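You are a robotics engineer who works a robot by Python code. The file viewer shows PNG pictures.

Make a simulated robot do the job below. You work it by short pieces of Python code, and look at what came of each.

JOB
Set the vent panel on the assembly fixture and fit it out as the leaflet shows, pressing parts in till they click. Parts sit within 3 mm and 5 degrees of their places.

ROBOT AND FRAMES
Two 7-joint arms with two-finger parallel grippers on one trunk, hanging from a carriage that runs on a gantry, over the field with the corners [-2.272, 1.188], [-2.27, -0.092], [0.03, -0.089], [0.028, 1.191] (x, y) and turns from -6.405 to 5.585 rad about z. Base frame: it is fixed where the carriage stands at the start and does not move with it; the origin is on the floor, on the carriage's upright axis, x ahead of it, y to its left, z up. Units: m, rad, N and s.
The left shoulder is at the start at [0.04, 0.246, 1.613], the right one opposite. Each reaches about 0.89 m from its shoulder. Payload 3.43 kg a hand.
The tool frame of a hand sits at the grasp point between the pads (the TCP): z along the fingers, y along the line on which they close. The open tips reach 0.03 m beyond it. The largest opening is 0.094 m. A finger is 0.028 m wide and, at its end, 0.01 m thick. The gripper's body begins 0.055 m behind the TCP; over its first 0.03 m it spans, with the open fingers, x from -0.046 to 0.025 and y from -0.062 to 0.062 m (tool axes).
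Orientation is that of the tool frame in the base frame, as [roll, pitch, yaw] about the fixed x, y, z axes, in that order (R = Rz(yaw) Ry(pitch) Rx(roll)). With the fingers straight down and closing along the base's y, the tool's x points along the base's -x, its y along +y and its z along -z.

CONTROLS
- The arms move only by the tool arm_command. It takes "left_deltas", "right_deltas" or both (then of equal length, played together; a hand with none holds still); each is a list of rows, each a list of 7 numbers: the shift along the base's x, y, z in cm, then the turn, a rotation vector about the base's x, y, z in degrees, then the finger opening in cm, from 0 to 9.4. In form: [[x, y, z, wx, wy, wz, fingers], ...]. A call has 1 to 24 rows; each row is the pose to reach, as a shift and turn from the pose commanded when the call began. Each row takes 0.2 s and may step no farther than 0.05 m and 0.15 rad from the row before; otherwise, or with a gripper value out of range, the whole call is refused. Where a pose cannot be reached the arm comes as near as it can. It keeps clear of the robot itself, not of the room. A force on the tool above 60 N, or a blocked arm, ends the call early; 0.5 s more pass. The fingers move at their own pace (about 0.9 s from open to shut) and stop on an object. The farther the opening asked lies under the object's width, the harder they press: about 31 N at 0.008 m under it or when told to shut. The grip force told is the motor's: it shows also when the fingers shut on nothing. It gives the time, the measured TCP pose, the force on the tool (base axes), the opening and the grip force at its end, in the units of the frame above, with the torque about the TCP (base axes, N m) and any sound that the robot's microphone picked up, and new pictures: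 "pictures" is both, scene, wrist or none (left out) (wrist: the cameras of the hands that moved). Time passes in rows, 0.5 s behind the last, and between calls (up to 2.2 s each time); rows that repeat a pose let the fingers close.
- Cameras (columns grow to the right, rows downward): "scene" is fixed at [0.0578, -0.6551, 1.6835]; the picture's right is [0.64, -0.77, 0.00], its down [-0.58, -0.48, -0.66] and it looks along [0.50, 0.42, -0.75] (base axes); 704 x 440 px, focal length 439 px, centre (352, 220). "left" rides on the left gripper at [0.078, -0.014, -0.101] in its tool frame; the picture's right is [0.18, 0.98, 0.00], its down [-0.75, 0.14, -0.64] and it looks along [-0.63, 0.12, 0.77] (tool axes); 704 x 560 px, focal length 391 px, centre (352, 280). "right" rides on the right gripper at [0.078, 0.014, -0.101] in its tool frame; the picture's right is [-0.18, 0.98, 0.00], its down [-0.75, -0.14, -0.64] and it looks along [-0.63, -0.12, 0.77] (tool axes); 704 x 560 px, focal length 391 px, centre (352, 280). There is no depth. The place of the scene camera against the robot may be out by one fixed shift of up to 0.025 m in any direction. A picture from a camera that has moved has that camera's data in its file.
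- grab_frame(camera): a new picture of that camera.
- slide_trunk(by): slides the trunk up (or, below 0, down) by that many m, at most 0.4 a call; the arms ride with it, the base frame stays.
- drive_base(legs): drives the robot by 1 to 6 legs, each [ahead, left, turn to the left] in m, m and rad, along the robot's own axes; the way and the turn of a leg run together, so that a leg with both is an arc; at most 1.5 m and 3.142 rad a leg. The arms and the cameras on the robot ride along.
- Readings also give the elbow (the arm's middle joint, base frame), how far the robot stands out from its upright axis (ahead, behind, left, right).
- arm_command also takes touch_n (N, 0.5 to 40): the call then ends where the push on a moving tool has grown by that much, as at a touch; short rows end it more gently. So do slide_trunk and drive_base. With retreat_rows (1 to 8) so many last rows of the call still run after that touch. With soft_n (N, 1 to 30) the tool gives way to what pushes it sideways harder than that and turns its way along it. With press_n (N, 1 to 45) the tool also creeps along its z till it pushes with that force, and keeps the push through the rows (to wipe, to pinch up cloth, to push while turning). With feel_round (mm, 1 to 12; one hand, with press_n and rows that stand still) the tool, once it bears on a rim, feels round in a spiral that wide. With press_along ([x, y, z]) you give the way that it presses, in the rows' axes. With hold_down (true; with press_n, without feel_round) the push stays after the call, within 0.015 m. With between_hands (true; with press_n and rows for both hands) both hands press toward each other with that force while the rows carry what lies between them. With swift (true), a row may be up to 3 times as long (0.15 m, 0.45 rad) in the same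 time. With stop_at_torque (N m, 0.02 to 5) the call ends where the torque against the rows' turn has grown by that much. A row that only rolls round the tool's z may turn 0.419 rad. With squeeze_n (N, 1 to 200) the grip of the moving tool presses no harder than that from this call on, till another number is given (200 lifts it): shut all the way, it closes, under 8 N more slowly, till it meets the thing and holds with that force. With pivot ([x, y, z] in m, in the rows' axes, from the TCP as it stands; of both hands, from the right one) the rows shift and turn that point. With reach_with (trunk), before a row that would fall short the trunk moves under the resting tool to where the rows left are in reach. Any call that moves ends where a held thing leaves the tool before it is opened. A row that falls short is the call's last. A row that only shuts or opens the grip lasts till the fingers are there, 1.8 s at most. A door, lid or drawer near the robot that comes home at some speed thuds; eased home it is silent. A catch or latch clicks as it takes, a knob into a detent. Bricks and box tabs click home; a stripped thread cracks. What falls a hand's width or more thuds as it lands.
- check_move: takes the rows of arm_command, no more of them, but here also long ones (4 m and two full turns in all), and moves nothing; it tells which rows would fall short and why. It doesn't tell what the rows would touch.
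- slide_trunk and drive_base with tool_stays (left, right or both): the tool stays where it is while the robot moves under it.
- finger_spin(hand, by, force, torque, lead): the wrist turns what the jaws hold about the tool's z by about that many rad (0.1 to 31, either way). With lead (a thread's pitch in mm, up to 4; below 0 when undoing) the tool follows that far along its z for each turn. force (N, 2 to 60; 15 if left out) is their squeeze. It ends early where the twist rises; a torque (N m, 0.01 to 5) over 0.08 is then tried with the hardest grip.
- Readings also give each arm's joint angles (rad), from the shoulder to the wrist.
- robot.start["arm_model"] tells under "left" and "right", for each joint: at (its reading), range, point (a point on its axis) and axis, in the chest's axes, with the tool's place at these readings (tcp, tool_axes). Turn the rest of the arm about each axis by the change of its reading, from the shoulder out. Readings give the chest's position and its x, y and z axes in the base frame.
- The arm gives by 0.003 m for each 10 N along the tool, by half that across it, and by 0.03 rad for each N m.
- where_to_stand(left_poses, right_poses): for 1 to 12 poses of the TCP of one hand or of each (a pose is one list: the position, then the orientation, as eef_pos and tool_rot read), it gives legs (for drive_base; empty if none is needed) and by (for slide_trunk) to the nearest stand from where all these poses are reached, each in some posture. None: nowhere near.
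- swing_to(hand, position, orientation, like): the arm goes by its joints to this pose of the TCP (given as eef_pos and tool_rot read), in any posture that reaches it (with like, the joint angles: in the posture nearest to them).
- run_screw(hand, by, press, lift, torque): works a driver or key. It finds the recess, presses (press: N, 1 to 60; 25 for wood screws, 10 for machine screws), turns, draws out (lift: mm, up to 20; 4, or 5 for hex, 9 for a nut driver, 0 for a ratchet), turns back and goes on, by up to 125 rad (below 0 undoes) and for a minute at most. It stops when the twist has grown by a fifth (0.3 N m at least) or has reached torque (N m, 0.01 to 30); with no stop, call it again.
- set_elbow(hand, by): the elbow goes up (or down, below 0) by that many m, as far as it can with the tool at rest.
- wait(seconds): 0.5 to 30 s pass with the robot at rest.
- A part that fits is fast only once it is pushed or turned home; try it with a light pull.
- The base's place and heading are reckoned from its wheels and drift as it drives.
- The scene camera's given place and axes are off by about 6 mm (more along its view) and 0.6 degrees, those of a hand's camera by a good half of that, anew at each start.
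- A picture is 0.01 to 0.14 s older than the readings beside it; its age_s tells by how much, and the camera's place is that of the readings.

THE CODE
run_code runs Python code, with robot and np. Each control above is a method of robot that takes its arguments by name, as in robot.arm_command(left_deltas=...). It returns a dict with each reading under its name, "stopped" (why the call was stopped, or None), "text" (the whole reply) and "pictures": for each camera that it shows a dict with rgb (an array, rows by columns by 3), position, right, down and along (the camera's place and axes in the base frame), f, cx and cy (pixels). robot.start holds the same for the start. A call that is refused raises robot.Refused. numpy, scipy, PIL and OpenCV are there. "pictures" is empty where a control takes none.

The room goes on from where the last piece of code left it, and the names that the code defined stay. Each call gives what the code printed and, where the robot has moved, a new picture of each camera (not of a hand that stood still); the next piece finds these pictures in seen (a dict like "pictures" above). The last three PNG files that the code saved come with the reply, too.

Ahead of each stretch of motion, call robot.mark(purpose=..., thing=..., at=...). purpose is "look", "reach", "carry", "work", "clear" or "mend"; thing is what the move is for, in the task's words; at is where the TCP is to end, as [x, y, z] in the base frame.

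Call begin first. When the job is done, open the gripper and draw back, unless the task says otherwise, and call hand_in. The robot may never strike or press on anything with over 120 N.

Request:
begin()

```text
The code runs in /workdir/runs/start0.
time_s: 0.0
left_eef_pos: [0.4634, -0.0032, 1.1261]
left_tool_rot: [-3.141, 0.001, 3.141]
left_force: [0.8, 0.6, 0.5]
left_wrist_torque: [-0.01, 0.01, 0.02]
left_grip_width: 0.0941
left_gripper_force: 0.0
left_joint angles: [0.26, -0.148, -0.525, 1.408, 0.042, -1.707, 0.501]
left_elbow: [0.1513, 0.1814, 1.2979]
right_eef_pos: [0.2751, -0.2807, 1.132]
right_tool_rot: [-3.14, 0.001, 3.141]
right_force: [0.0, 0.2, 0.0]
right_wrist_torque: [0.01, -0.02, -0.04]
right_grip_width: 0.0941
right_gripper_force: 0.0
right_joint angles: [-0.464, -0.054, 0.117, 2.196, 0.028, -1.728, -0.155]
right_elbow: [-0.0831, -0.2324, 1.2976]
trunk travel left (down, up): [-0.766, 0.015]
robot x, y, heading: [-0.0019, 0.0026, 0.003]
stands out: [0.516, 0.149, 0.311, 0.342]
chest position: [0.0002, 0.0007, 1.6138]
chest axes: [[1.0, 0.0, 0.0], [0.0, 1.0, 0.0], [0.0, 0.0, 1.0]]
at 0 s; pictures: scene, right, left
```

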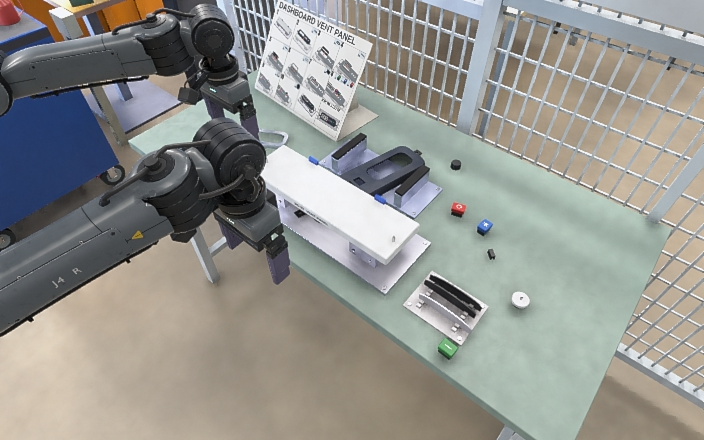

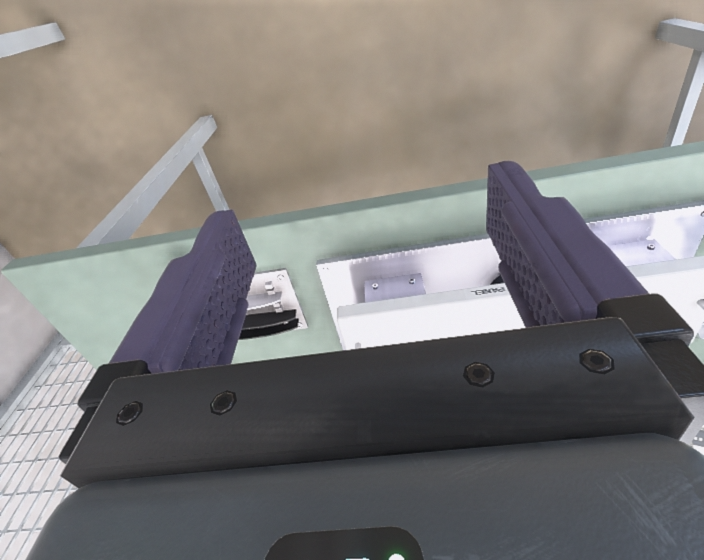

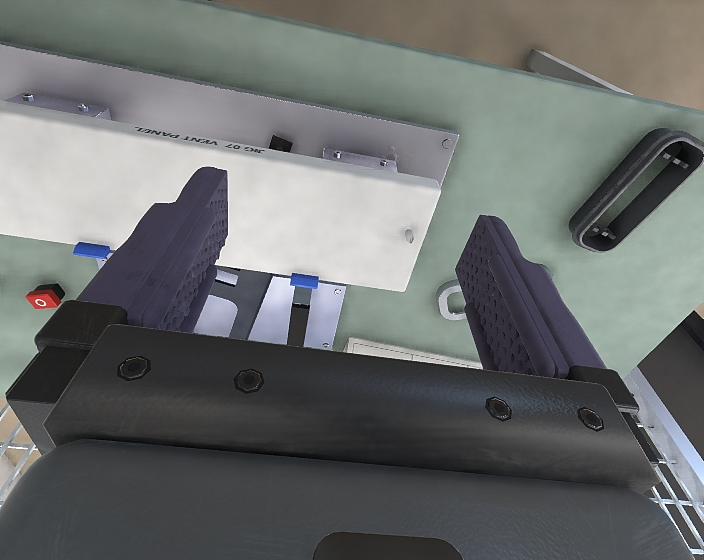

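```python
from PIL import Image
import cv2, json
st=robot.start
print(st.keys())
print(st['text'] if 'text' in st else '')
for k,p in st['pictures'].items():
    print(k,{a:b for a,b in p.items() if a!='rgb'})
print(st['arm_model'])
def crop(p,box,s,name):
    im=Image.fromarray(p['rgb'] if isinstance(p,dict) else p).crop(box)
    im=im.resize((int(im.width*s),int(im.height*s)),Image.LANCZOS); im.save(name)
S=st['pictures']['scene']
crop(S,(240,0,400,150),7,'a.png')
crop(S,(240,110,560,370),4,'b.png')
```

```text
dict_keys(['stopped', 'text', 'time_s', 'left_eef_pos', 'left_tool_rot', 'left_force', 'left_wrist_torque', 'left_grip_width', 'left_gripper_force', 'left_joint angles', 'left_elbow', 'right_eef_pos', 'right_tool_rot', 'right_force', 'right_wrist_torque', 'right_grip_width', 'right_gripper_force', 'right_joint angles', 'right_elbow', 'trunk travel left (down, up)', 'robot x, y, heading', 'stands out', 'chest position', 'chest axes', 'pictures', 'arm_model'])
time_s: 0.0
left_eef_pos: [0.4634, -0.0032, 1.1261]
left_tool_rot: [-3.141, 0.001, 3.141]
left_force: [0.8, 0.6, 0.5]
left_wrist_torque: [-0.01, 0.01, 0.02]
left_grip_width: 0.0941
left_gripper_force: 0.0
left_joint angles: [0.26, -0.148, -0.525, 1.408, 0.042, -1.707, 0.501]
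left_elbow: [0.1513, 0.1814, 1.2979]
right_eef_pos: [0.2751, -0.2807, 1.132]
right_tool_rot: [-3.14, 0.001, 3.141]
right_force: [0.0, 0.2, 0.0]
right_wrist_torque: [0.01, -0.02, -0.04]
right_grip_width: 0.0941
right_gripper_force: 0.0
right_joint angles: [-0.464, -0.054, 0.117, 2.196, 0.028, -1.728, -0.155]
right_elbow: [-0.0831, -0.2324, 1.2976]
trunk travel left (down, up): [-0.766, 0.015]
robot x, y, heading: [-0.0019, 0.0026, 0.003]
stands out: [0.516, 0.149, 0.311, 0.342]
chest position: [0.0002, 0.0007, 1.6138]
chest axes: [[1.0, 0.0, 0.0], [0.0, 1.0, 0.0], [0.0, 0.0, 1.0]]
scene {'position': array([ 0.0578, -0.6551,  1.6835]), 'right': array([ 0.6434, -0.7655,  0.    ]), 'down': array([-0.5759, -0.4841, -0.6587]), 'along': array([ 0.5043,  0.4239, -0.7524]), 'f': 439.2, 'cx': 352.0, 'cy': 220.0, 'age_s': 0.048}
right {'position': array([ 0.1974, -0.266 ,  1.2338]), 'right': array([0.1825, 0.9832, 0.0018]), 'down': array([ 0.7541, -0.1411,  0.6415]), 'along': array([ 0.6309, -0.1157, -0.7672]), 'f': 390.9, 'cx': 352.0, 'cy': 280.0, 'age_s': 0.04}
left {'position': array([ 0.3862, -0.0199,  1.2259]), 'right': array([-1.829e-01,  9.831e-01,  2.000e-04]), 'down': array([0.7537, 0.14  , 0.6421]), 'along': array([ 0.6312,  0.1175, -0.7666]), 'f': 390.9, 'cx': 352.0, 'cy': 280.0, 'age_s': 0.024}
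{'left': {'at': [0.26023, -0.14783, -0.525, 1.409, 0.04224, -1.70746, 0.50161], 'range': [[-1.15192, 2.96706], [-0.40143, 2.56563], [-2.56563, 2.56563], [0.03491, 2.51327], [-1.46608, 1.46608], [-2.00713, 2.00713], [-3.00197, 3.00197]], 'point': [[0.04, 0.1732, 0.0], [0.04, 0.2462, 0.0], [0.0659, 0.2312, -0.0971], [0.1518, 0.1808, -0.3146], [0.3954, 0.0335, -0.307], [0.4633, -0.0037, -0.2964], [0.4633, -0.0037, -0.3514]], 'axis': [[0.0, -1.0, 0.0], [0.9663, 0.0, 0.2573], [-0.2545, 0.1473, 0.9558], [-0.5171, -0.8559, -0.0058], [-0.1195, 0.0655, 0.9907], [-0.4809, -0.8768, 0.0], [-0.0001, 0.0, 1.0]], 'slides': [False, False, False, False, False, False, False], 'tcp': [0.4633, -0.0037, -0.4864], 'tool_axes': [[-1.0, 0.0, -0.0001], [0.0, 1.0, 0.0], [0.0001, 0.0, -1.0]]}, 'right': {'at': [-0.46478, -0.05411, 0.11711, 2.1951, 0.02758, -1.72735, -0.15603], 'range': [[-1.15192, 2.96706], [-0.40143, 2.56563], [-2.56563, 2.56563], [0.03491, 2.51327], [-1.46608, 1.46608], [-2.00713, 2.00713], [-3.00197, 3.00197]], 'point': [[0.04, -0.1732, 0.0], [0.04, -0.2462, 0.0], [-0.0055, -0.2407, -0.0907], [-0.084, -0.2315, -0.3165], [0.1981, -0.268, -0.3032], [0.2744, -0.28, -0.2911], [0.2744, -0.28, -0.3461]], 'axis': [[0.0, -1.0, 0.0], [-0.8939, 0.0, 0.4482], [-0.4475, 0.0541, -0.8926], [-0.1285, -0.9917, 0.0043], [0.1541, -0.0243, -0.9878], [-0.1555, -0.9878, 0.0], [0.0, 0.0, -1.0]], 'slides': [False, False, False, False, False, False, False], 'tcp': [0.2744, -0.28, -0.4811], 'tool_axes': [[-1.0, 0.0, 0.0], [0.0, 1.0, 0.0], [0.0, 0.0, -1.0]]}}
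at 0 s; pictures: a.png, b.png
```

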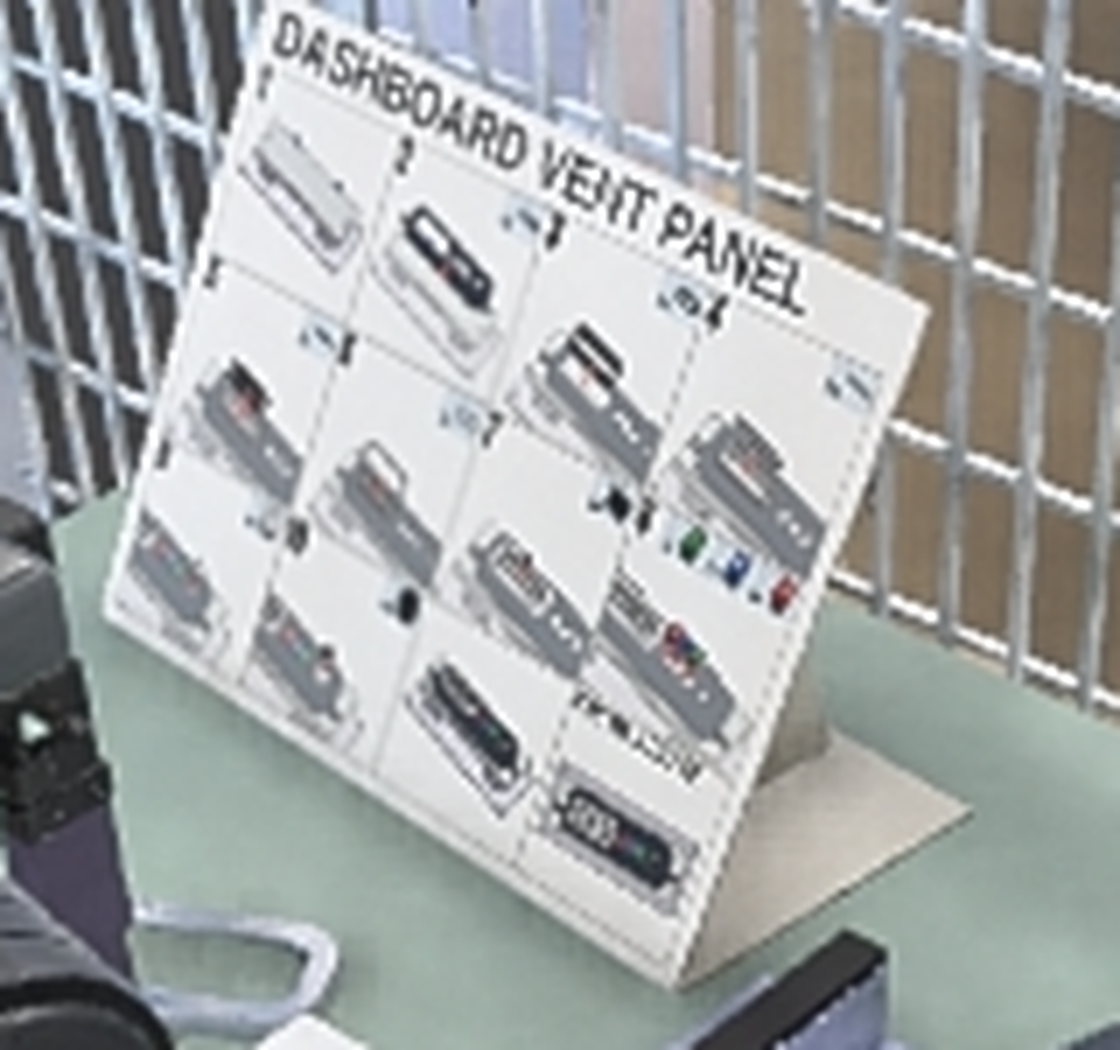

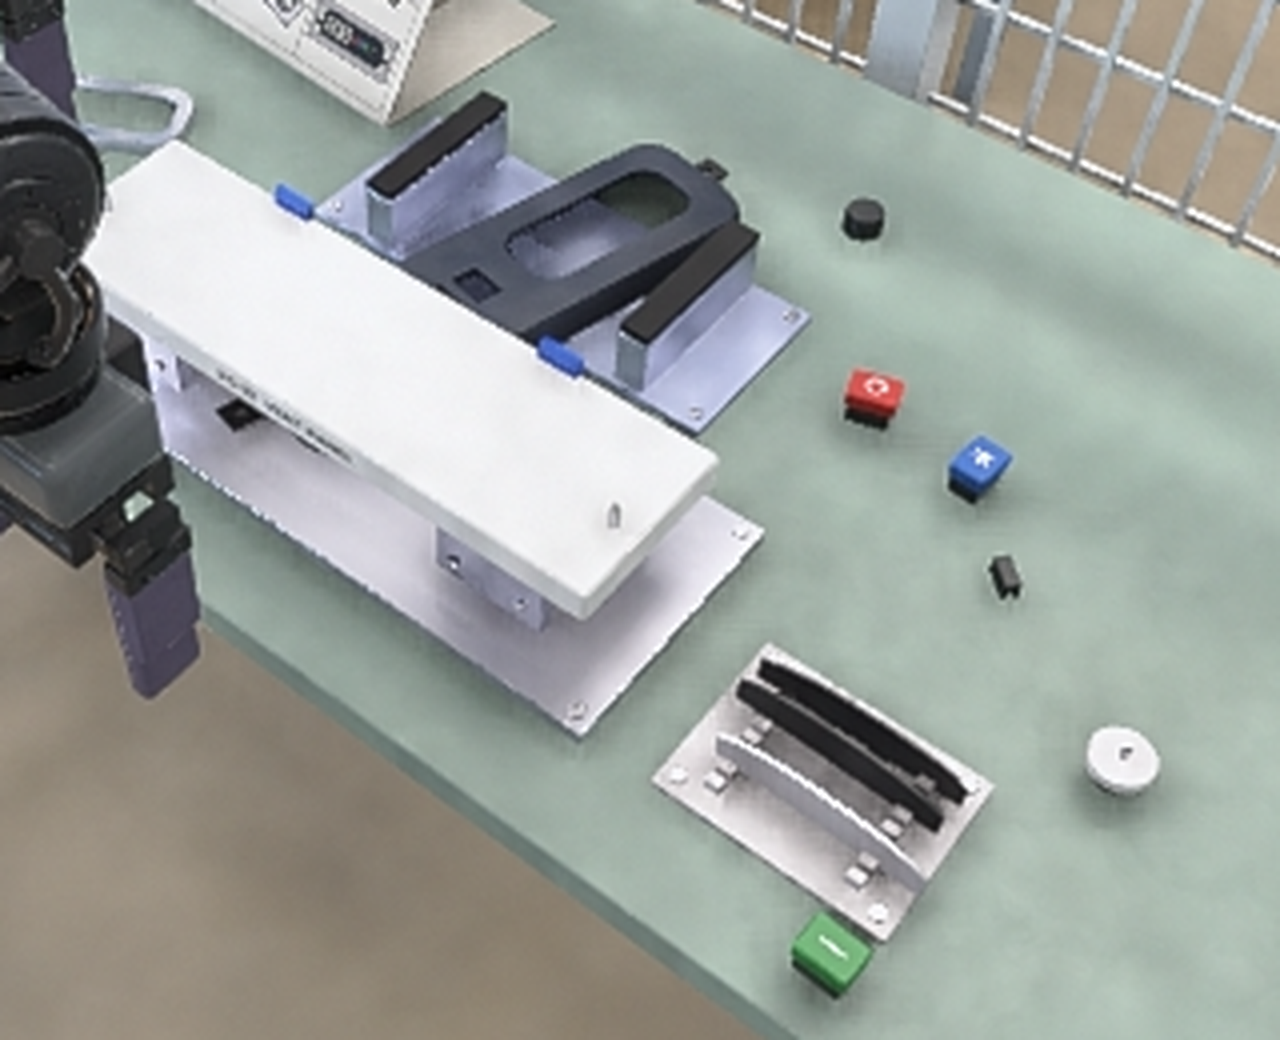

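```python
from scipy.spatial.transform import Rotation as Rot
np.set_printoptions(precision=4,suppress=True,linewidth=150)
L0=st['pictures']['left'];R0=st['pictures']['right'];S0=S
def ray(p,u,v):
    d=np.array(p['along'])+np.array(p['right'])*(u-p['cx'])/p['f']+np.array(p['down'])*(v-p['cy'])/p['f']
    return np.array(p['position'],float),d/np.linalg.norm(d)
def onz(p,u,v,z):
    o,d=ray(p,u,v);return o+d*(z-o[2])/d[2]
def proj(p,X):
    X=np.array(X,float)-p['position'];z=X@p['along']
    return np.stack([p['cx']+p['f']*(X@p['right'])/z,p['cy']+p['f']*(X@p['down'])/z],-1)
def tri(*obs):
    A=np.zeros((3,3));b=np.zeros(3)
    for p,u,v in obs:
        o,d=ray(p,u,v);M=np.eye(3)-np.outer(d,d);A+=M;b+=M@o
    X=np.linalg.solve(A,b)
    return X,[np.round(proj(p,X)-[u,v],1) for p,u,v in obs]
from PIL import ImageDraw
def gcrop(p,box,s,name,step=10,pts=None,gain=None):
    a=p['rgb'] if isinstance(p,dict) else p
    if gain: a=(255*np.clip(a/255.,0,1)**gain).astype(np.uint8)
    im=Image.fromarray(np.asarray(a).astype(np.uint8)).crop(box)
    im=im.resize((int(im.width*s),int(im.height*s)),Image.BICUBIC)
    d=ImageDraw.Draw(im)
    for x in range(-(-box[0]//step)*step,box[2],step):
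        X=(x-box[0])*s; d.line([(X,0),(X,8)],fill=(255,255,0)); d.text((X+2,8),str(x),fill=(255,0,0))
    for y in range(-(-box[1]//step)*step,box[3],step):
        Y=(y-box[1])*s; d.line([(0,Y),(8,Y)],fill=(255,255,0)); d.text((10,Y-4),str(y),fill=(255,0,0))
    if pts is not None:
        for q in np.array(pts).reshape(-1,2):
            X=(q[0]-box[0])*s;Y=(q[1]-box[1])*s; d.ellipse([X-1.5,Y-1.5,X+1.5,Y+1.5],fill=(255,0,255))
    im.save(name)
gcrop(L0,(180,100,500,380),4,'a.png',20)
gcrop(L0,(540,100,704,280),6,'b.png',20,gain=0.7)
gcrop(R0,(220,190,704,370),3,'c.png',20)
```

```text
at 0 s; pictures: a.png, b.png, c.png
```

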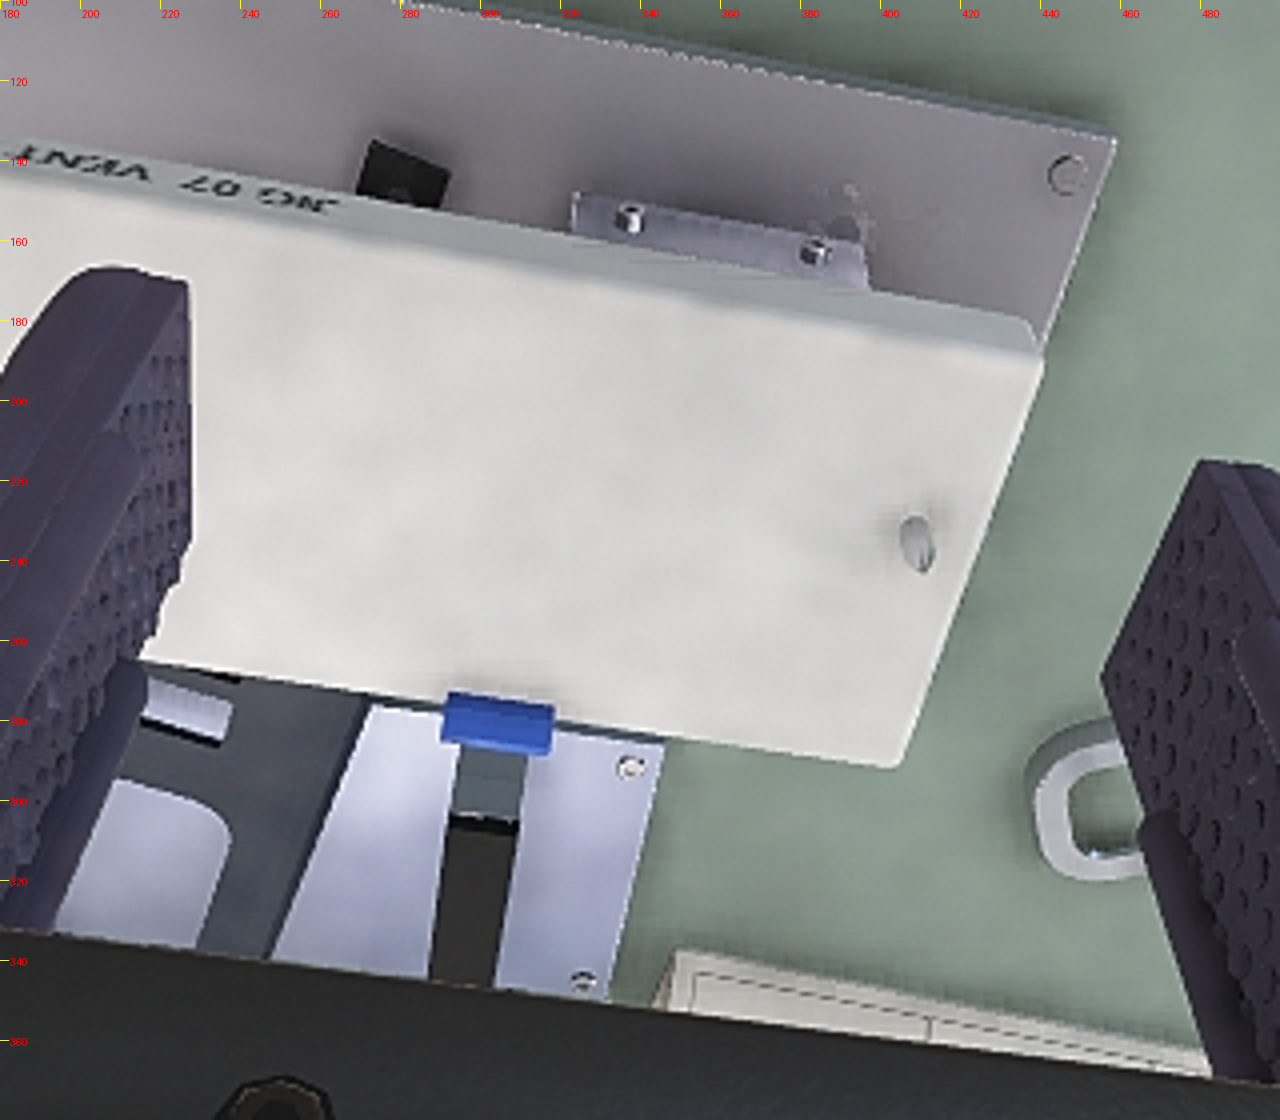

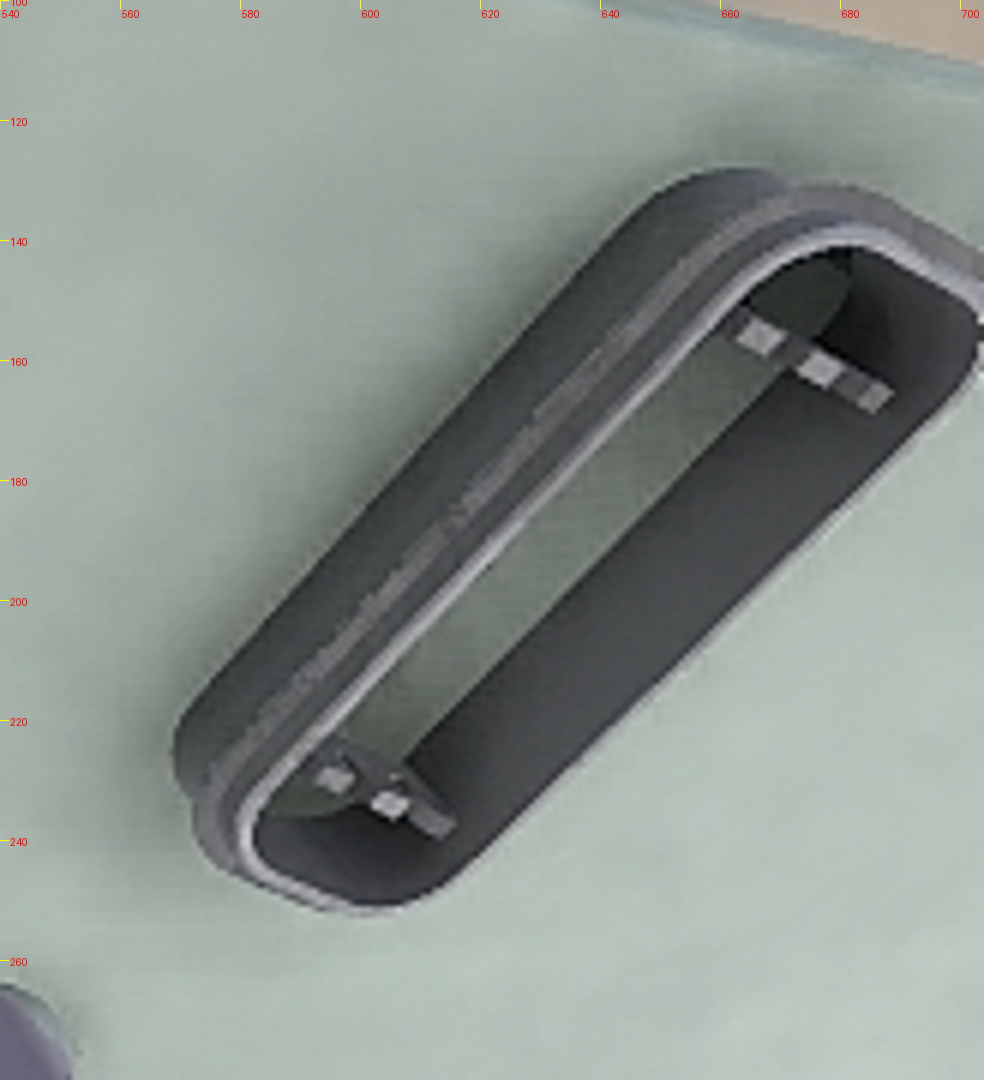

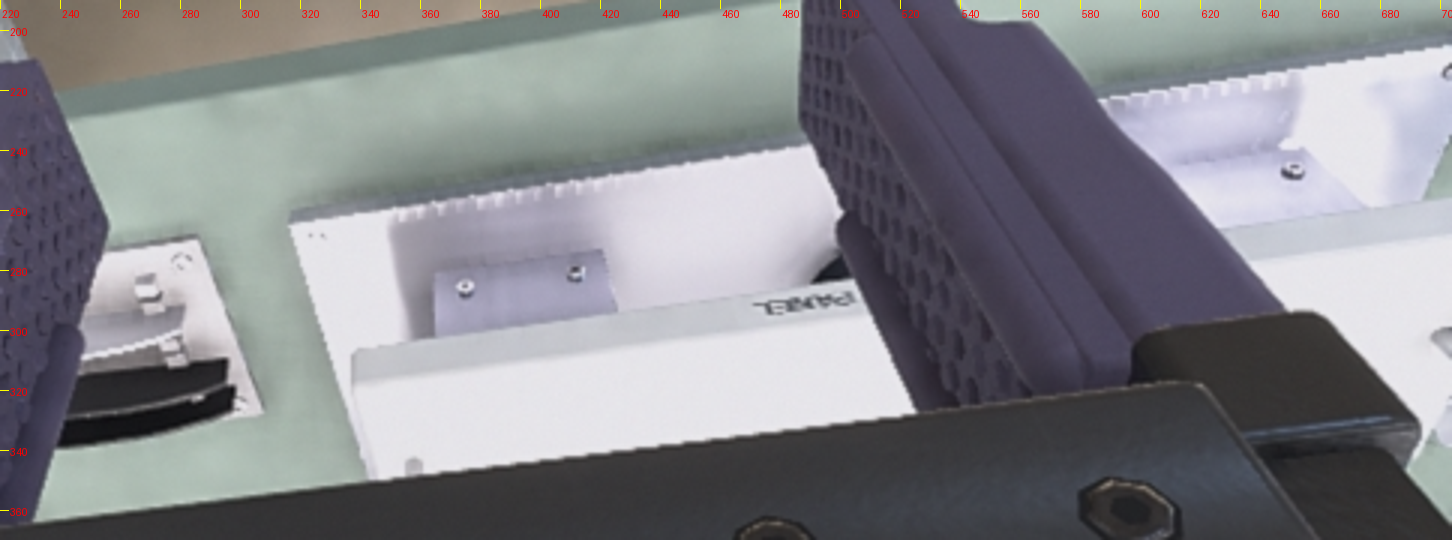

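```python
def sb(x,y): return (S0,240+x/4,110+y/4)
print('top far-left',tri((L0,405,291),sb(178,140)))
print('blue L',tri((L0,304,284),sb(293,198)))
print('blue R',tri((L0,91,251),sb(560,352)))
print('base near right',tri((R0,316.7,264),sb(580,735)))
print('bolt left',tri((L0,383.5,163),(R0,651,247)))
print('bolt right',tri((R0,375,285.7),sb(520,601),(L0,27,97)))
print('top near right',tri((R0,337,318),sb(585,597)))
print('red',tri((L0,41,301),sb(875,387)))
print('rack bolt',tri((L0,337.5,291.5),sb(338,205)))
print('slat rack corner',tri((R0,285.5,269),sb(652,778)),tri((R0,307.5,328),sb(770,645)))
print('leaflet corner',tri((L0,349,338),sb(388,124)))
```

```text
top far-left (array([0.6518, 0.0863, 0.9189]), [array([-0.5,  5.9]), array([-1. ,  2.1])])
blue L (array([ 0.6534, -0.0203,  0.927 ]), [array([-0.4,  5.2]), array([-0.9,  1.9])])
blue R (array([ 0.6612, -0.2318,  0.9159]), [array([-0.8,  7.3]), array([-1.4,  2.6])])
base near right (array([ 0.5117, -0.3702,  0.8144]), [array([1.6, 3.2]), array([-0.6,  2.1])])
bolt left (array([0.5406, 0.0443, 0.8396]), [array([ 2.4, -2.5]), array([-2. ,  2.4])])
bolt right (array([ 0.5444, -0.2967,  0.8399]), [array([1.1, 4.2]), array([-1.5,  3.1]), array([0.9, 2.9])])
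top near right (array([ 0.5426, -0.3456,  0.892 ]), [array([2.3, 3.8]), array([-0.3,  2.5])])
red (array([ 0.8257, -0.368 ,  0.8425]), [array([-0.5,  5.8]), array([-1.2,  2.8])])
rack bolt (array([0.7396, 0.0255, 0.8358]), [array([-0.4,  5. ]), array([-1. ,  2.1])])
slat rack corner (array([ 0.5177, -0.4166,  0.8083]), [array([1.8, 3.7]), array([-0.8,  2.4])]) (array([ 0.6401, -0.4173,  0.8059]), [array([1.5, 2.5]), array([-0.3,  1.9])])
leaflet corner (array([0.8335, 0.0592, 0.8329]), [array([0.3, 5.2]), array([-0.7,  2.5])])
at 0 s; pictures: none, as the robot has not moved
```

```python
from scipy.optimize import least_squares
OBS=[[(L0,405,291),sb(178,140)],[(L0,304,284),sb(293,198)],[(L0,91,251),sb(560,352)],[(R0,316.7,264),sb(580,735)],[(L0,383.5,163),(R0,651,247)],
[(R0,375,285.7),sb(520,601),(L0,27,97)],[(R0,337,318),sb(585,597)],[(L0,41,301),sb(875,387)],[(L0,337.5,291.5),sb(338,205)],[(R0,285.5,269),sb(652,778)],[(R0,307.5,328),sb(770,645)],[(L0,349,338),sb(388,124)],
[(R0,411.7,281),(L0,83,107),sb(453,562)]]
def adj(p,dp,dr):
    q=dict(p);Rm=Rot.from_rotvec(dr).as_matrix()
    q['position']=p['position']+dp
    for k in('right','down','along'):q[k]=Rm@p[k]
    return q
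def res(x):
    m={id(S0):adj(S0,x[:3],x[3:6]),id(L0):adj(L0,x[6:9],x[9:12]),id(R0):adj(R0,x[12:15],x[15:18])}
    r=[]
    for o in OBS:
        oo=[(m[id(p)],u,v) for p,u,v in o];X,_=tri(*oo)
        for p,u,v in oo:r+=list((proj(p,X)-[u,v])/0.7)
    return np.r_[r,x[:3]/0.015,x[3:6]/0.007,x[6:9]/0.002,x[9:12]/0.004,x[12:15]/0.002,x[15:18]/0.004]
o=least_squares(res,np.zeros(18));x=o.x;print(x,np.abs(o.fun).max())
Sc=adj(S0,x[:3],x[3:6]);Lc=adj(L0,x[6:9],x[9:12]);Rc=adj(R0,x[12:15],x[15:18]); SADJ=x[:6].copy()
m={id(S0):Sc,id(L0):Lc,id(R0):Rc}
for ob in OBS: print(tri(*[(m[id(p)],u,v) for p,u,v in ob]))
def sz(x,y,z): return onz(Sc,240+x/4,110+y/4,z)
for n,a in dict(knob=(863,211,.825),red=(875,387,.835),blue=(982,458,.835),slider=(1005,572,.82),dial=(1122,757,.825),green=(832,947,.835),tab=(712,168,.815),tab2=(236,412,.82),pinR=(614,525,.9),bez=(185,100,.82)).items(): print(n,sz(*a))
print('table',onz(Sc,672,228,.805),onz(Sc,130,143,.805),onz(Sc,580,440,.805),onz(Sc,400,103,.805))
print('housing',onz(Lc,640,190,.835),'pinL',onz(Lc,408.5,232,.9))
```

```text
[ 0.0011 -0.0009 -0.0171 -0.0004  0.003  -0.0017 -0.0011  0.0013  0.0008 -0.0002  0.0002  0.0037  0.0011 -0.0013 -0.0005 -0.001  -0.0005 -0.0053] 1.3165443940723744
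(array([0.6663, 0.0967, 0.891 ]), [array([-0. ,  0.2]), array([-0. ,  0.1])])
(array([ 0.6616, -0.0184,  0.9075]), [array([ 0. , -0.9]), array([ 0.1, -0.3])])
(array([ 0.6633, -0.2356,  0.904 ]), [array([-0.1,  0.8]), array([-0.2,  0.3])])
(array([ 0.508 , -0.3751,  0.8116]), [array([-0.1, -0.2]), array([ 0. , -0.2])])
(array([0.5444, 0.0455, 0.8345]), [array([ 0.3, -0.3]), array([-0.2,  0.3])])
(array([ 0.5455, -0.3011,  0.832 ]), [array([0.3, 0.6]), array([-0.2,  0.4]), array([0. , 0.2])])
(array([ 0.5373, -0.3508,  0.8906]), [array([-0. , -0.1]), array([-0. , -0.1])])
(array([ 0.8268, -0.3711,  0.8322]), [array([-0. ,  0.1]), array([-0.,  0.])])
(array([0.7506, 0.0299, 0.8128]), [array([-0. ,  0.2]), array([-0. ,  0.1])])
(array([ 0.5134, -0.4212,  0.8062]), [array([0.2, 0.4]), array([-0.1,  0.2])])
(array([ 0.6318, -0.422 ,  0.8071]), [array([-0.3, -0.6]), array([ 0. , -0.5])])
(array([0.8447, 0.0639, 0.812 ]), [array([-0. ,  0.1]), array([-0. ,  0.1])])
(array([ 0.5449, -0.2516,  0.8314]), [array([-0.1, -0.5]), array([-0.2, -0.3]), array([ 0.2, -0.4])])
knob [ 0.9771 -0.2728  0.825 ]
red [ 0.8243 -0.372   0.835 ]
blue [ 0.8147 -0.4543  0.835 ]
slider [ 0.7568 -0.5051  0.82  ]
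dial [ 0.6801 -0.6161  0.825 ]
green [ 0.4783 -0.5541  0.835 ]
tab [ 0.9576 -0.1572  0.815 ]
tab2 [ 0.5537 -0.0606  0.82  ]
pinR [ 0.581  -0.3373  0.9   ]
bez [0.7594 0.1962 0.82  ]
table [ 1.1369 -0.8184  0.805 ] [0.4365 0.5521 0.805 ] [ 0.493  -0.8288  0.805 ] [1.1402 0.0395 0.805 ]
housing [0.5221 0.3286 0.835 ] pinL [0.5826 0.0758 0.9   ]
at 0 s; pictures: none, as the robot has not moved
```

```python
AM=st['arm_model']
def fk(hand,q,allp=False):
    m=AM[hand];Rm=np.eye(3);t=np.zeros(3);P=[]
    for i in range(7):
        p=np.array(m['point'][i]);a=np.array(m['axis'][i]);a=a/np.linalg.norm(a)
        P.append(Rm@p+t)
        Ri=Rot.from_rotvec(a*(q[i]-m['at'][i])).as_matrix()
        t=t+Rm@(p-Ri@p);Rm=Rm@Ri
    pos=Rm@np.array(m['tcp'])+t;Rt=Rm@np.array(m['tool_axes']).T
    return (pos,Rt,np.array(P)) if allp else (pos,Rt)
def ik(hand,pos,Rt,q0,chest,Rch=np.eye(3),w=0.002):
    rg=np.array(AM[hand]['range']);pl=Rch.T@(np.array(pos)-chest);Rl=Rch.T@Rt
    q0=np.clip(q0,rg[:,0]+.051,rg[:,1]-.051)
    def f(q):
        p,R_=fk(hand,q);return np.r_[p-pl,0.2*Rot.from_matrix(R_@Rl.T).as_rotvec(),w*(q-q0)]
    o=least_squares(f,q0,bounds=(rg[:,0]+.05,rg[:,1]-.05),max_nfev=60)
    return o.x,np.linalg.norm(o.fun[:6])
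br=onz(Sc,337,141,.808);bl=onz(Sc,255,88,.808);print(br,bl,np.linalg.norm(br-bl))
e=(bl-br)/np.linalg.norm(bl-br)
o_,d_=ray(Sc,373,44);tr=o_+d_*((br-o_)@e)/(d_@e);print(tr,np.linalg.norm(tr-br))
tl=tr+bl-br;LEAF=np.array([tl,tr,br,bl]);cen=LEAF.mean(0);n=np.cross(tr-br,bl-br);n/=np.linalg.norm(n);print(cen,n)
RD=np.diag([-1.,1,-1])
def RR(yaw=0,pitch=0,roll=0): # pitch>0 tilts fingers to +x ; deg
    return Rot.from_euler('z',yaw,degrees=True).as_matrix()@Rot.from_euler('y',-pitch,degrees=True).as_matrix()@Rot.from_euler('z',roll,degrees=True).as_matrix()@RD
def eul(a): return Rot.from_euler('xyz',a).as_matrix()
CAM={}
for h,p in(('left',L0),('right',R0)):
    Rt=eul(st[h+'_tool_rot']);CAM[h]=dict(position=Rt.T@(p['position']-st[h+'_eef_pos']),**{k:Rt.T@p[k] for k in('right','down','along')})
print(CAM)
def vcam(h,pos,Rt):
    c=CAM[h];return dict(position=np.array(pos)+Rt@c['position'],f=390.9,cx=352.,cy=280.,**{k:Rt@c[k] for k in('right','down','along')})
for pos,Rt in [([0.70,0.20,1.02],RR(-5,45,-10)),([0.70,0.20,1.05],RR(-5,35,-10)),([0.72,0.20,1.0],RR(-5,30,-10)),([0.74,0.21,1.0],RR(-5,25,-10))]:
    print(pos,proj(vcam('left',pos,Rt),LEAF).round().tolist(),[ik('left',pos,Rt,st['left_joint angles'],np.array([0,0,z])) for z in(1.61,1.35)])
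```

```text
[0.8486 0.0673 0.808 ] [0.8843 0.4816 0.808 ] 0.41581327120700684
[0.997  0.0545 1.0647] 0.2967748146048308
[0.9406 0.2681 0.9363] [-0.8617  0.0743  0.5019]
{'left': {'position': array([ 0.0771, -0.0168, -0.0999]), 'right': array([ 0.1835,  0.983 , -0.001 ]), 'down': array([-0.7543,  0.1401, -0.6414]), 'along': array([-0.6304,  0.1183,  0.7672])}, 'right': {'position': array([ 0.0776,  0.0145, -0.1019]), 'right': array([-0.1819,  0.9833, -0.0032]), 'down': array([-0.7548, -0.1417, -0.6405]), 'along': array([-0.6302, -0.1141,  0.768 ])}}
[0.7, 0.2, 1.02] [[620.0, 344.0], [243.0, 341.0], [202.0, 21.0], [733.0, 27.0]] [(array([ 0.6656,  0.0715, -0.5328,  0.4388, -0.0563, -0.2692,  0.3166]), np.float64(0.00016062660358403833)), (array([ 0.4847,  0.1216, -0.1652,  1.4557, -0.2884, -1.1119,  0.2188]), np.float64(2.6231667225909767e-05))]
[0.7, 0.2, 1.05] [[626.0, 366.0], [241.0, 364.0], [219.0, 56.0], [690.0, 61.0]] [(array([ 0.6481,  0.0838, -0.3767,  0.6212, -0.1684, -0.6017,  0.2267]), np.float64(7.973595455173654e-05)), (array([ 0.5897,  0.0075, -0.0435,  1.4117, -0.3042, -1.3813,  0.0968]), np.float64(2.8809661842999467e-05))]
[0.72, 0.2, 1.0] [[657.0, 444.0], [226.0, 442.0], [208.0, 115.0], [708.0, 119.0]] [(array([ 0.8158, -0.048 , -0.0318,  0.1801, -0.0062, -0.4256, -0.203 ]), np.float64(0.031985389578065605)), (array([ 0.6654,  0.0256, -0.0795,  1.1731, -0.3023, -1.2992,  0.1169]), np.float64(2.9054581051626183e-05))]
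[0.74, 0.21, 1.0] [[672.0, 474.0], [200.0, 472.0], [191.0, 123.0], [701.0, 128.0]] [(array([ 0.8426, -0.0379, -0.0054,  0.1795, -0.0037, -0.4948, -0.2316]), np.float64(0.05231325247644355)), (array([ 0.7943,  0.0177, -0.054 ,  0.9723, -0.2929, -1.3184,  0.0748]), np.float64(3.764057678004206e-05))]
at 0 s; pictures: none, as the robot has not moved
```

```python
from scipy.spatial.transform import Slerp
from scipy.ndimage import gaussian_filter1d
CMD={h:[np.array(st[h+'_eef_pos'],float),RD.copy(),9.4] for h in('left','right')}
LAST=st; LOG=[]
def brief(r,hs):
    print('t',r['time_s'],'stopped:',r['stopped'])
    for h in hs: print(' ',h,'pos',r[h+'_eef_pos'],'rot',r[h+'_tool_rot'],'F',r[h+'_force'],'T',r[h+'_wrist_torque'],'w',r[h+'_grip_width'],'gf',r[h+'_gripper_force'],'\n   q',r[h+'_joint angles'],'elbow',r[h+'_elbow'],'cmd',CMD[h][0])
    known=set(st.keys())
    for k in r:
        if k not in known: print('  ',k,':',r[k])
    ex=[l for l in r['text'].split('\n') if l.split(':')[0] not in r]
    if ex: print('  TEXT',ex)
def path(h,wps,v=0.2,w=0.55,n=None,blend=0.02,start=None):
    # wps: list of (pos,R,grip); None keeps the former. Smooth, corner-rounded timing.
    P=[list(start or CMD[h])]
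    for a in wps:
        a=list(a)+[None]*(3-len(a));P.append([np.array(a[0],float) if a[0] is not None else P[-1][0],a[1] if a[1] is not None else P[-1][1],a[2] if a[2] is not None else P[-1][2]])
    T=[0]
    for a,b in zip(P,P[1:]): T.append(T[-1]+max(np.linalg.norm(b[0]-a[0])/v,Rot.from_matrix(b[1]@a[1].T).magnitude()/w,abs(b[2]-a[2])/10,1e-3))
    T=np.array(T);N=600;ts=np.linspace(0,T[-1],N)
    pos=np.stack([np.interp(ts,T,[p[0][i] for p in P]) for i in range(3)],1)
    if len(P)>2 and blend>0:
        sg=blend/v/T[-1]*N;pad=min(int(4*sg)+1,N-1)
        ext=np.r_[2*pos[0]-pos[pad:0:-1],pos,2*pos[-1]-pos[-2:-pad-2:-1]]
        pos=gaussian_filter1d(ext,sg,axis=0,mode='nearest')[pad:pad+N]
        pos+=np.linspace(1,0,N)[:,None]*(P[0][0]-pos[0])+np.linspace(0,1,N)[:,None]*(P[-1][0]-pos[-1])
    if n is None: n=max(2,int(np.ceil(T[-1]/0.2+1.6)))
    wt=np.minimum(1,np.minimum(np.arange(n)+1,n-np.arange(n))*0.4);s=np.cumsum(wt)/wt.sum()*T[-1];s=np.minimum(s,T[-1])
    sl=Slerp(T,Rot.from_matrix([p[1] for p in P]))
    return [(np.array([np.interp(t,ts,pos[:,i]) for i in range(3)]),sl(t).as_matrix(),float(np.interp(t,T,[p[2] for p in P]))) for t in s]
def rows(h,tr):
    p0,R0_,_=CMD[h]
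    return [[float(x) for x in np.r_[(p-p0)*100,Rot.from_matrix(R_@R0_.T).as_rotvec(degrees=True),min(9.4,max(0,g))]] for p,R_,g in tr]
def play(trs,quiet=False,**kw):
    global LAST
    n=len(next(iter(trs.values())));k=int(np.ceil(n/24));c=int(np.ceil(n/k))
    for i in range(0,n,c):
        r=robot.arm_command(**{h+'_deltas':rows(h,t[i:i+c]) for h,t in trs.items()},**kw);LAST=r
        for h,t in trs.items():
            e=t[i:i+c][-1]
            if r['stopped'] or 'press_n' in kw or 'soft_n' in kw: CMD[h]=[np.array(r[h+'_eef_pos'],float),eul(r[h+'_tool_rot']) if Rot.from_matrix(eul(r[h+'_tool_rot'])@e[1].T).magnitude()>0.03 else e[1],e[2]]
            else: CMD[h]=[e[0].copy(),e[1].copy(),e[2]]
        LOG.append((r,{h:list(CMD[h]) for h in CMD}))
        if r['stopped']: break
    if not quiet or r['stopped']: brief(r,trs.keys())
    return r
def go(h,wps,v=0.2,w=0.55,n=None,blend=0.02,hold=0,quiet=False,**kw):
    t=path(h,wps,v,w,n,blend);t+= [t[-1]]*hold
    return play({h:t},quiet,**kw)
def chk(h,wps,**k):
    t=path(h,wps,**k)
    if len(t)>24:t=[t[int(i)] for i in np.linspace(0,len(t)-1,24)]
    print(robot.check_move(**{h+'_deltas':rows(h,t)})['text'])
PIC={}
def snap(name,cam):
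    r=robot.grab_frame(camera=cam);p=dict(r['pictures'][cam]);p['cam']=cam
    if cam in CMD: p['cmd']=list(CMD[cam]);p['meas']=(np.array(LAST[cam+'_eef_pos']),eul(LAST[cam+'_tool_rot']));p['q']=LAST[cam+'_joint angles']
    PIC[name]=p;return p
tgt=[0.68,0.235,1.04]
chk('left',[(tgt,RR(-5,42,-10))])
robot.mark(purpose='look',thing='leaflet',at=tgt)
go('left',[([0.60,0.145,1.075],RR(-3,22,-6))])
snap('L1','left')
```

```text
every row is in reach
t 1.9 stopped: None
  left pos [0.5997, 0.1452, 1.0747] rot [3.101, 0.381, 2.976] F [0.2, 0.3, -0.5] T [-0.01, 0.01, 0.01] w 0.0941 gf 0.2 
   q [0.354, 0.04, -0.318, 1.182, -0.115, -1.134, 0.271] elbow [0.1842, 0.2482, 1.3059] cmd [0.6   0.145 1.075]
   left joints allow a turn about the tool's z of : [5.585, -1.222]
at 2 s; pictures: scene, left
```

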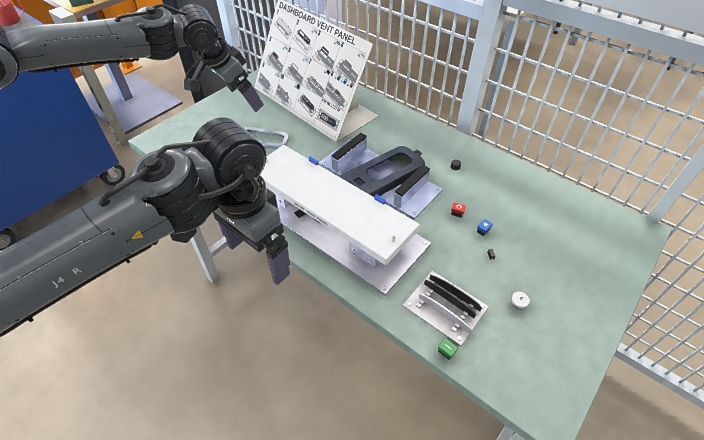

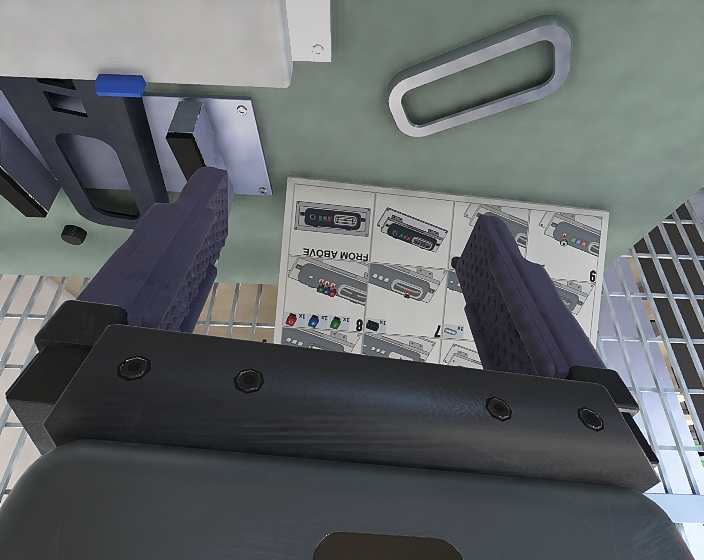

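```python
tgt=[0.715,0.225,1.015]
print(proj(vcam('left',tgt,RR(-5,46,-10)),LEAF).round().tolist())
robot.mark(purpose='look',thing='leaflet',at=tgt)
go('left',[(tgt,RR(-5,46,-10))])
p=snap('L2','left')
a=p['rgb'][::-1,::-1]
crop(a,(0,200,540,560),2.6,'a.png')
crop(PIC['L1']['rgb'][::-1,::-1],(90,190,440,390),4,'b.png')
```

```text
[[604.0, 344.0], [216.0, 342.0], [158.0, 7.0], [720.0, 13.0]]
t 3.7 stopped: None
  left pos [0.7056, 0.2203, 1.0199] rot [2.985, 0.758, 2.828] F [-0.4, 0.9, -0.7] T [0.01, -0.01, -0.01] w 0.0941 gf 0.0 
   q [0.773, 0.019, -0.344, 0.194, -0.08, -0.171, 0.131] elbow [0.2988, 0.2453, 1.3916] cmd [0.715 0.225 1.015]
   left hand out of reach, approached as far as the arm can : row 6 (row 6: the arm is stretched; short by 0.012 m and 0.035 rad)
   left joints allow a turn about the tool's z of : [5.236, -5.76]
at 4 s; pictures: scene, left, a.png, b.png
```

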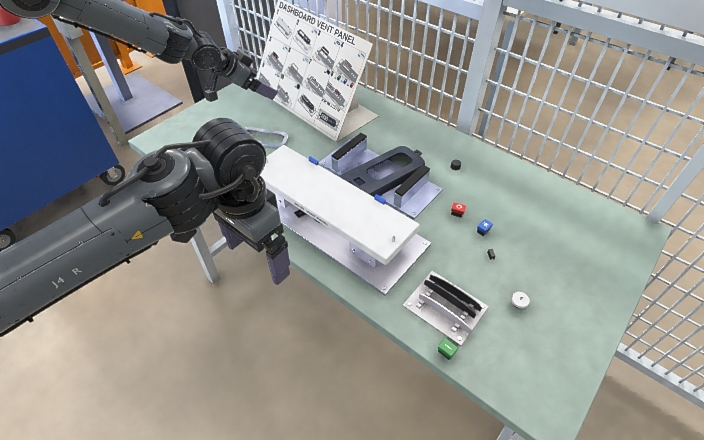

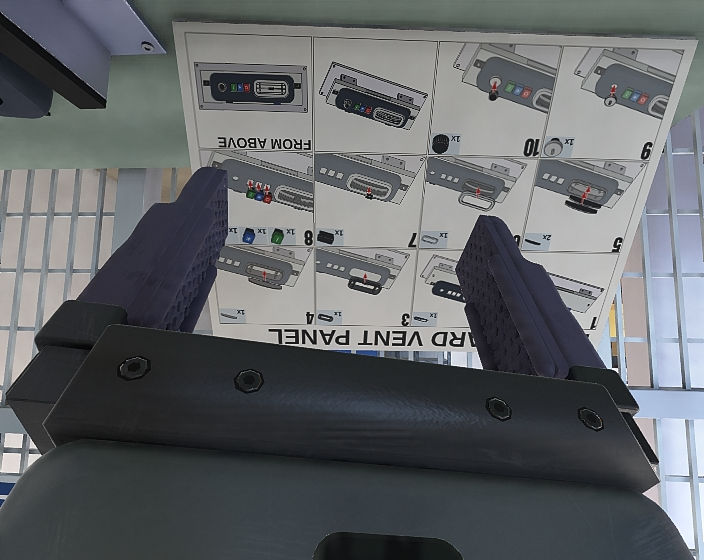

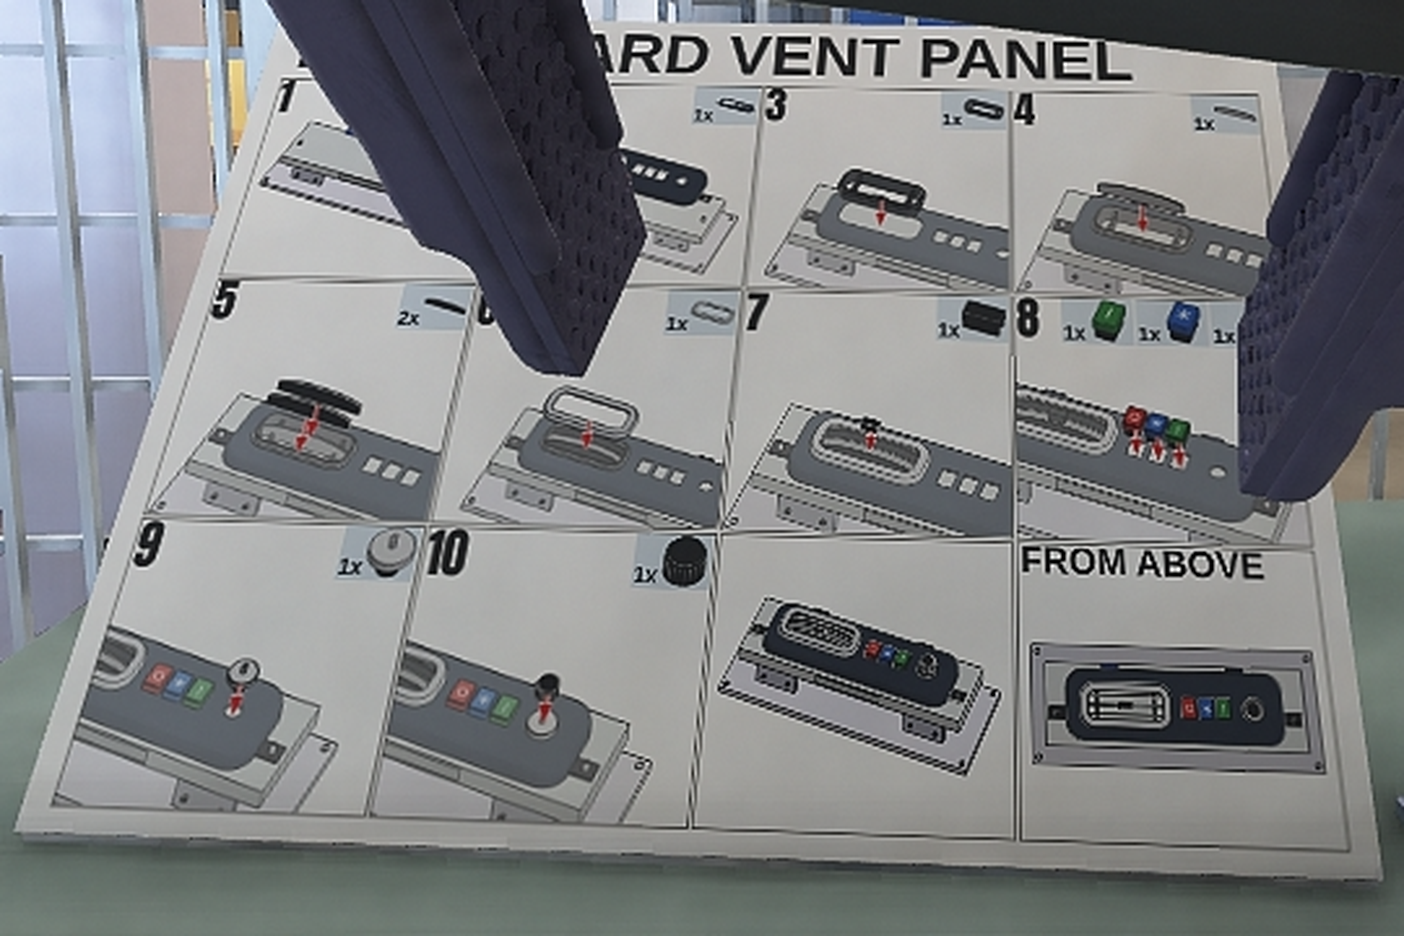

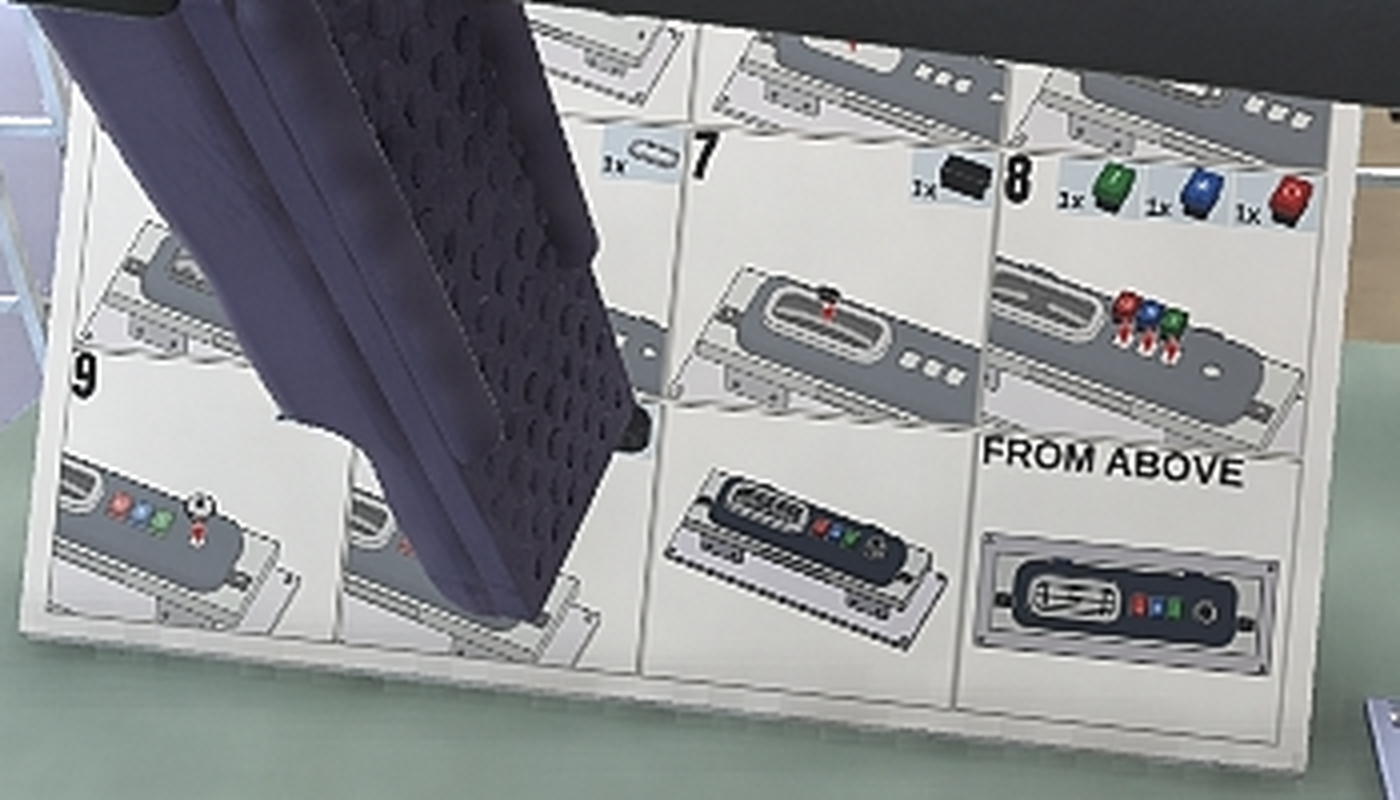

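```python
fr=[robot.grab_frame(camera='left')['pictures']['left'] for i in range(6)]
print([f['position'] for f in fr]); print(np.abs(fr[0]['rgb'].astype(float)-fr[1]['rgb']).mean())
av=np.mean([f['rgb'] for f in fr],0)
A=np.clip(av[::-1,::-1]*1.5,0,255).astype(np.uint8)
crop(A,(385,435,520,510),10,'a.png')
crop(A,(20,395,280,520),5.5,'b.png')
crop(A,(280,230,500,410),6,'c.png')
```

```text
[array([0.579 , 0.2273, 1.0359]), array([0.579 , 0.2273, 1.0359]), array([0.579 , 0.2273, 1.0359]), array([0.579 , 0.2273, 1.0359]), array([0.579 , 0.2273, 1.0359]), array([0.579 , 0.2273, 1.0359])]
8.386973248106061
at 4 s; pictures: a.png, b.png, c.png
```

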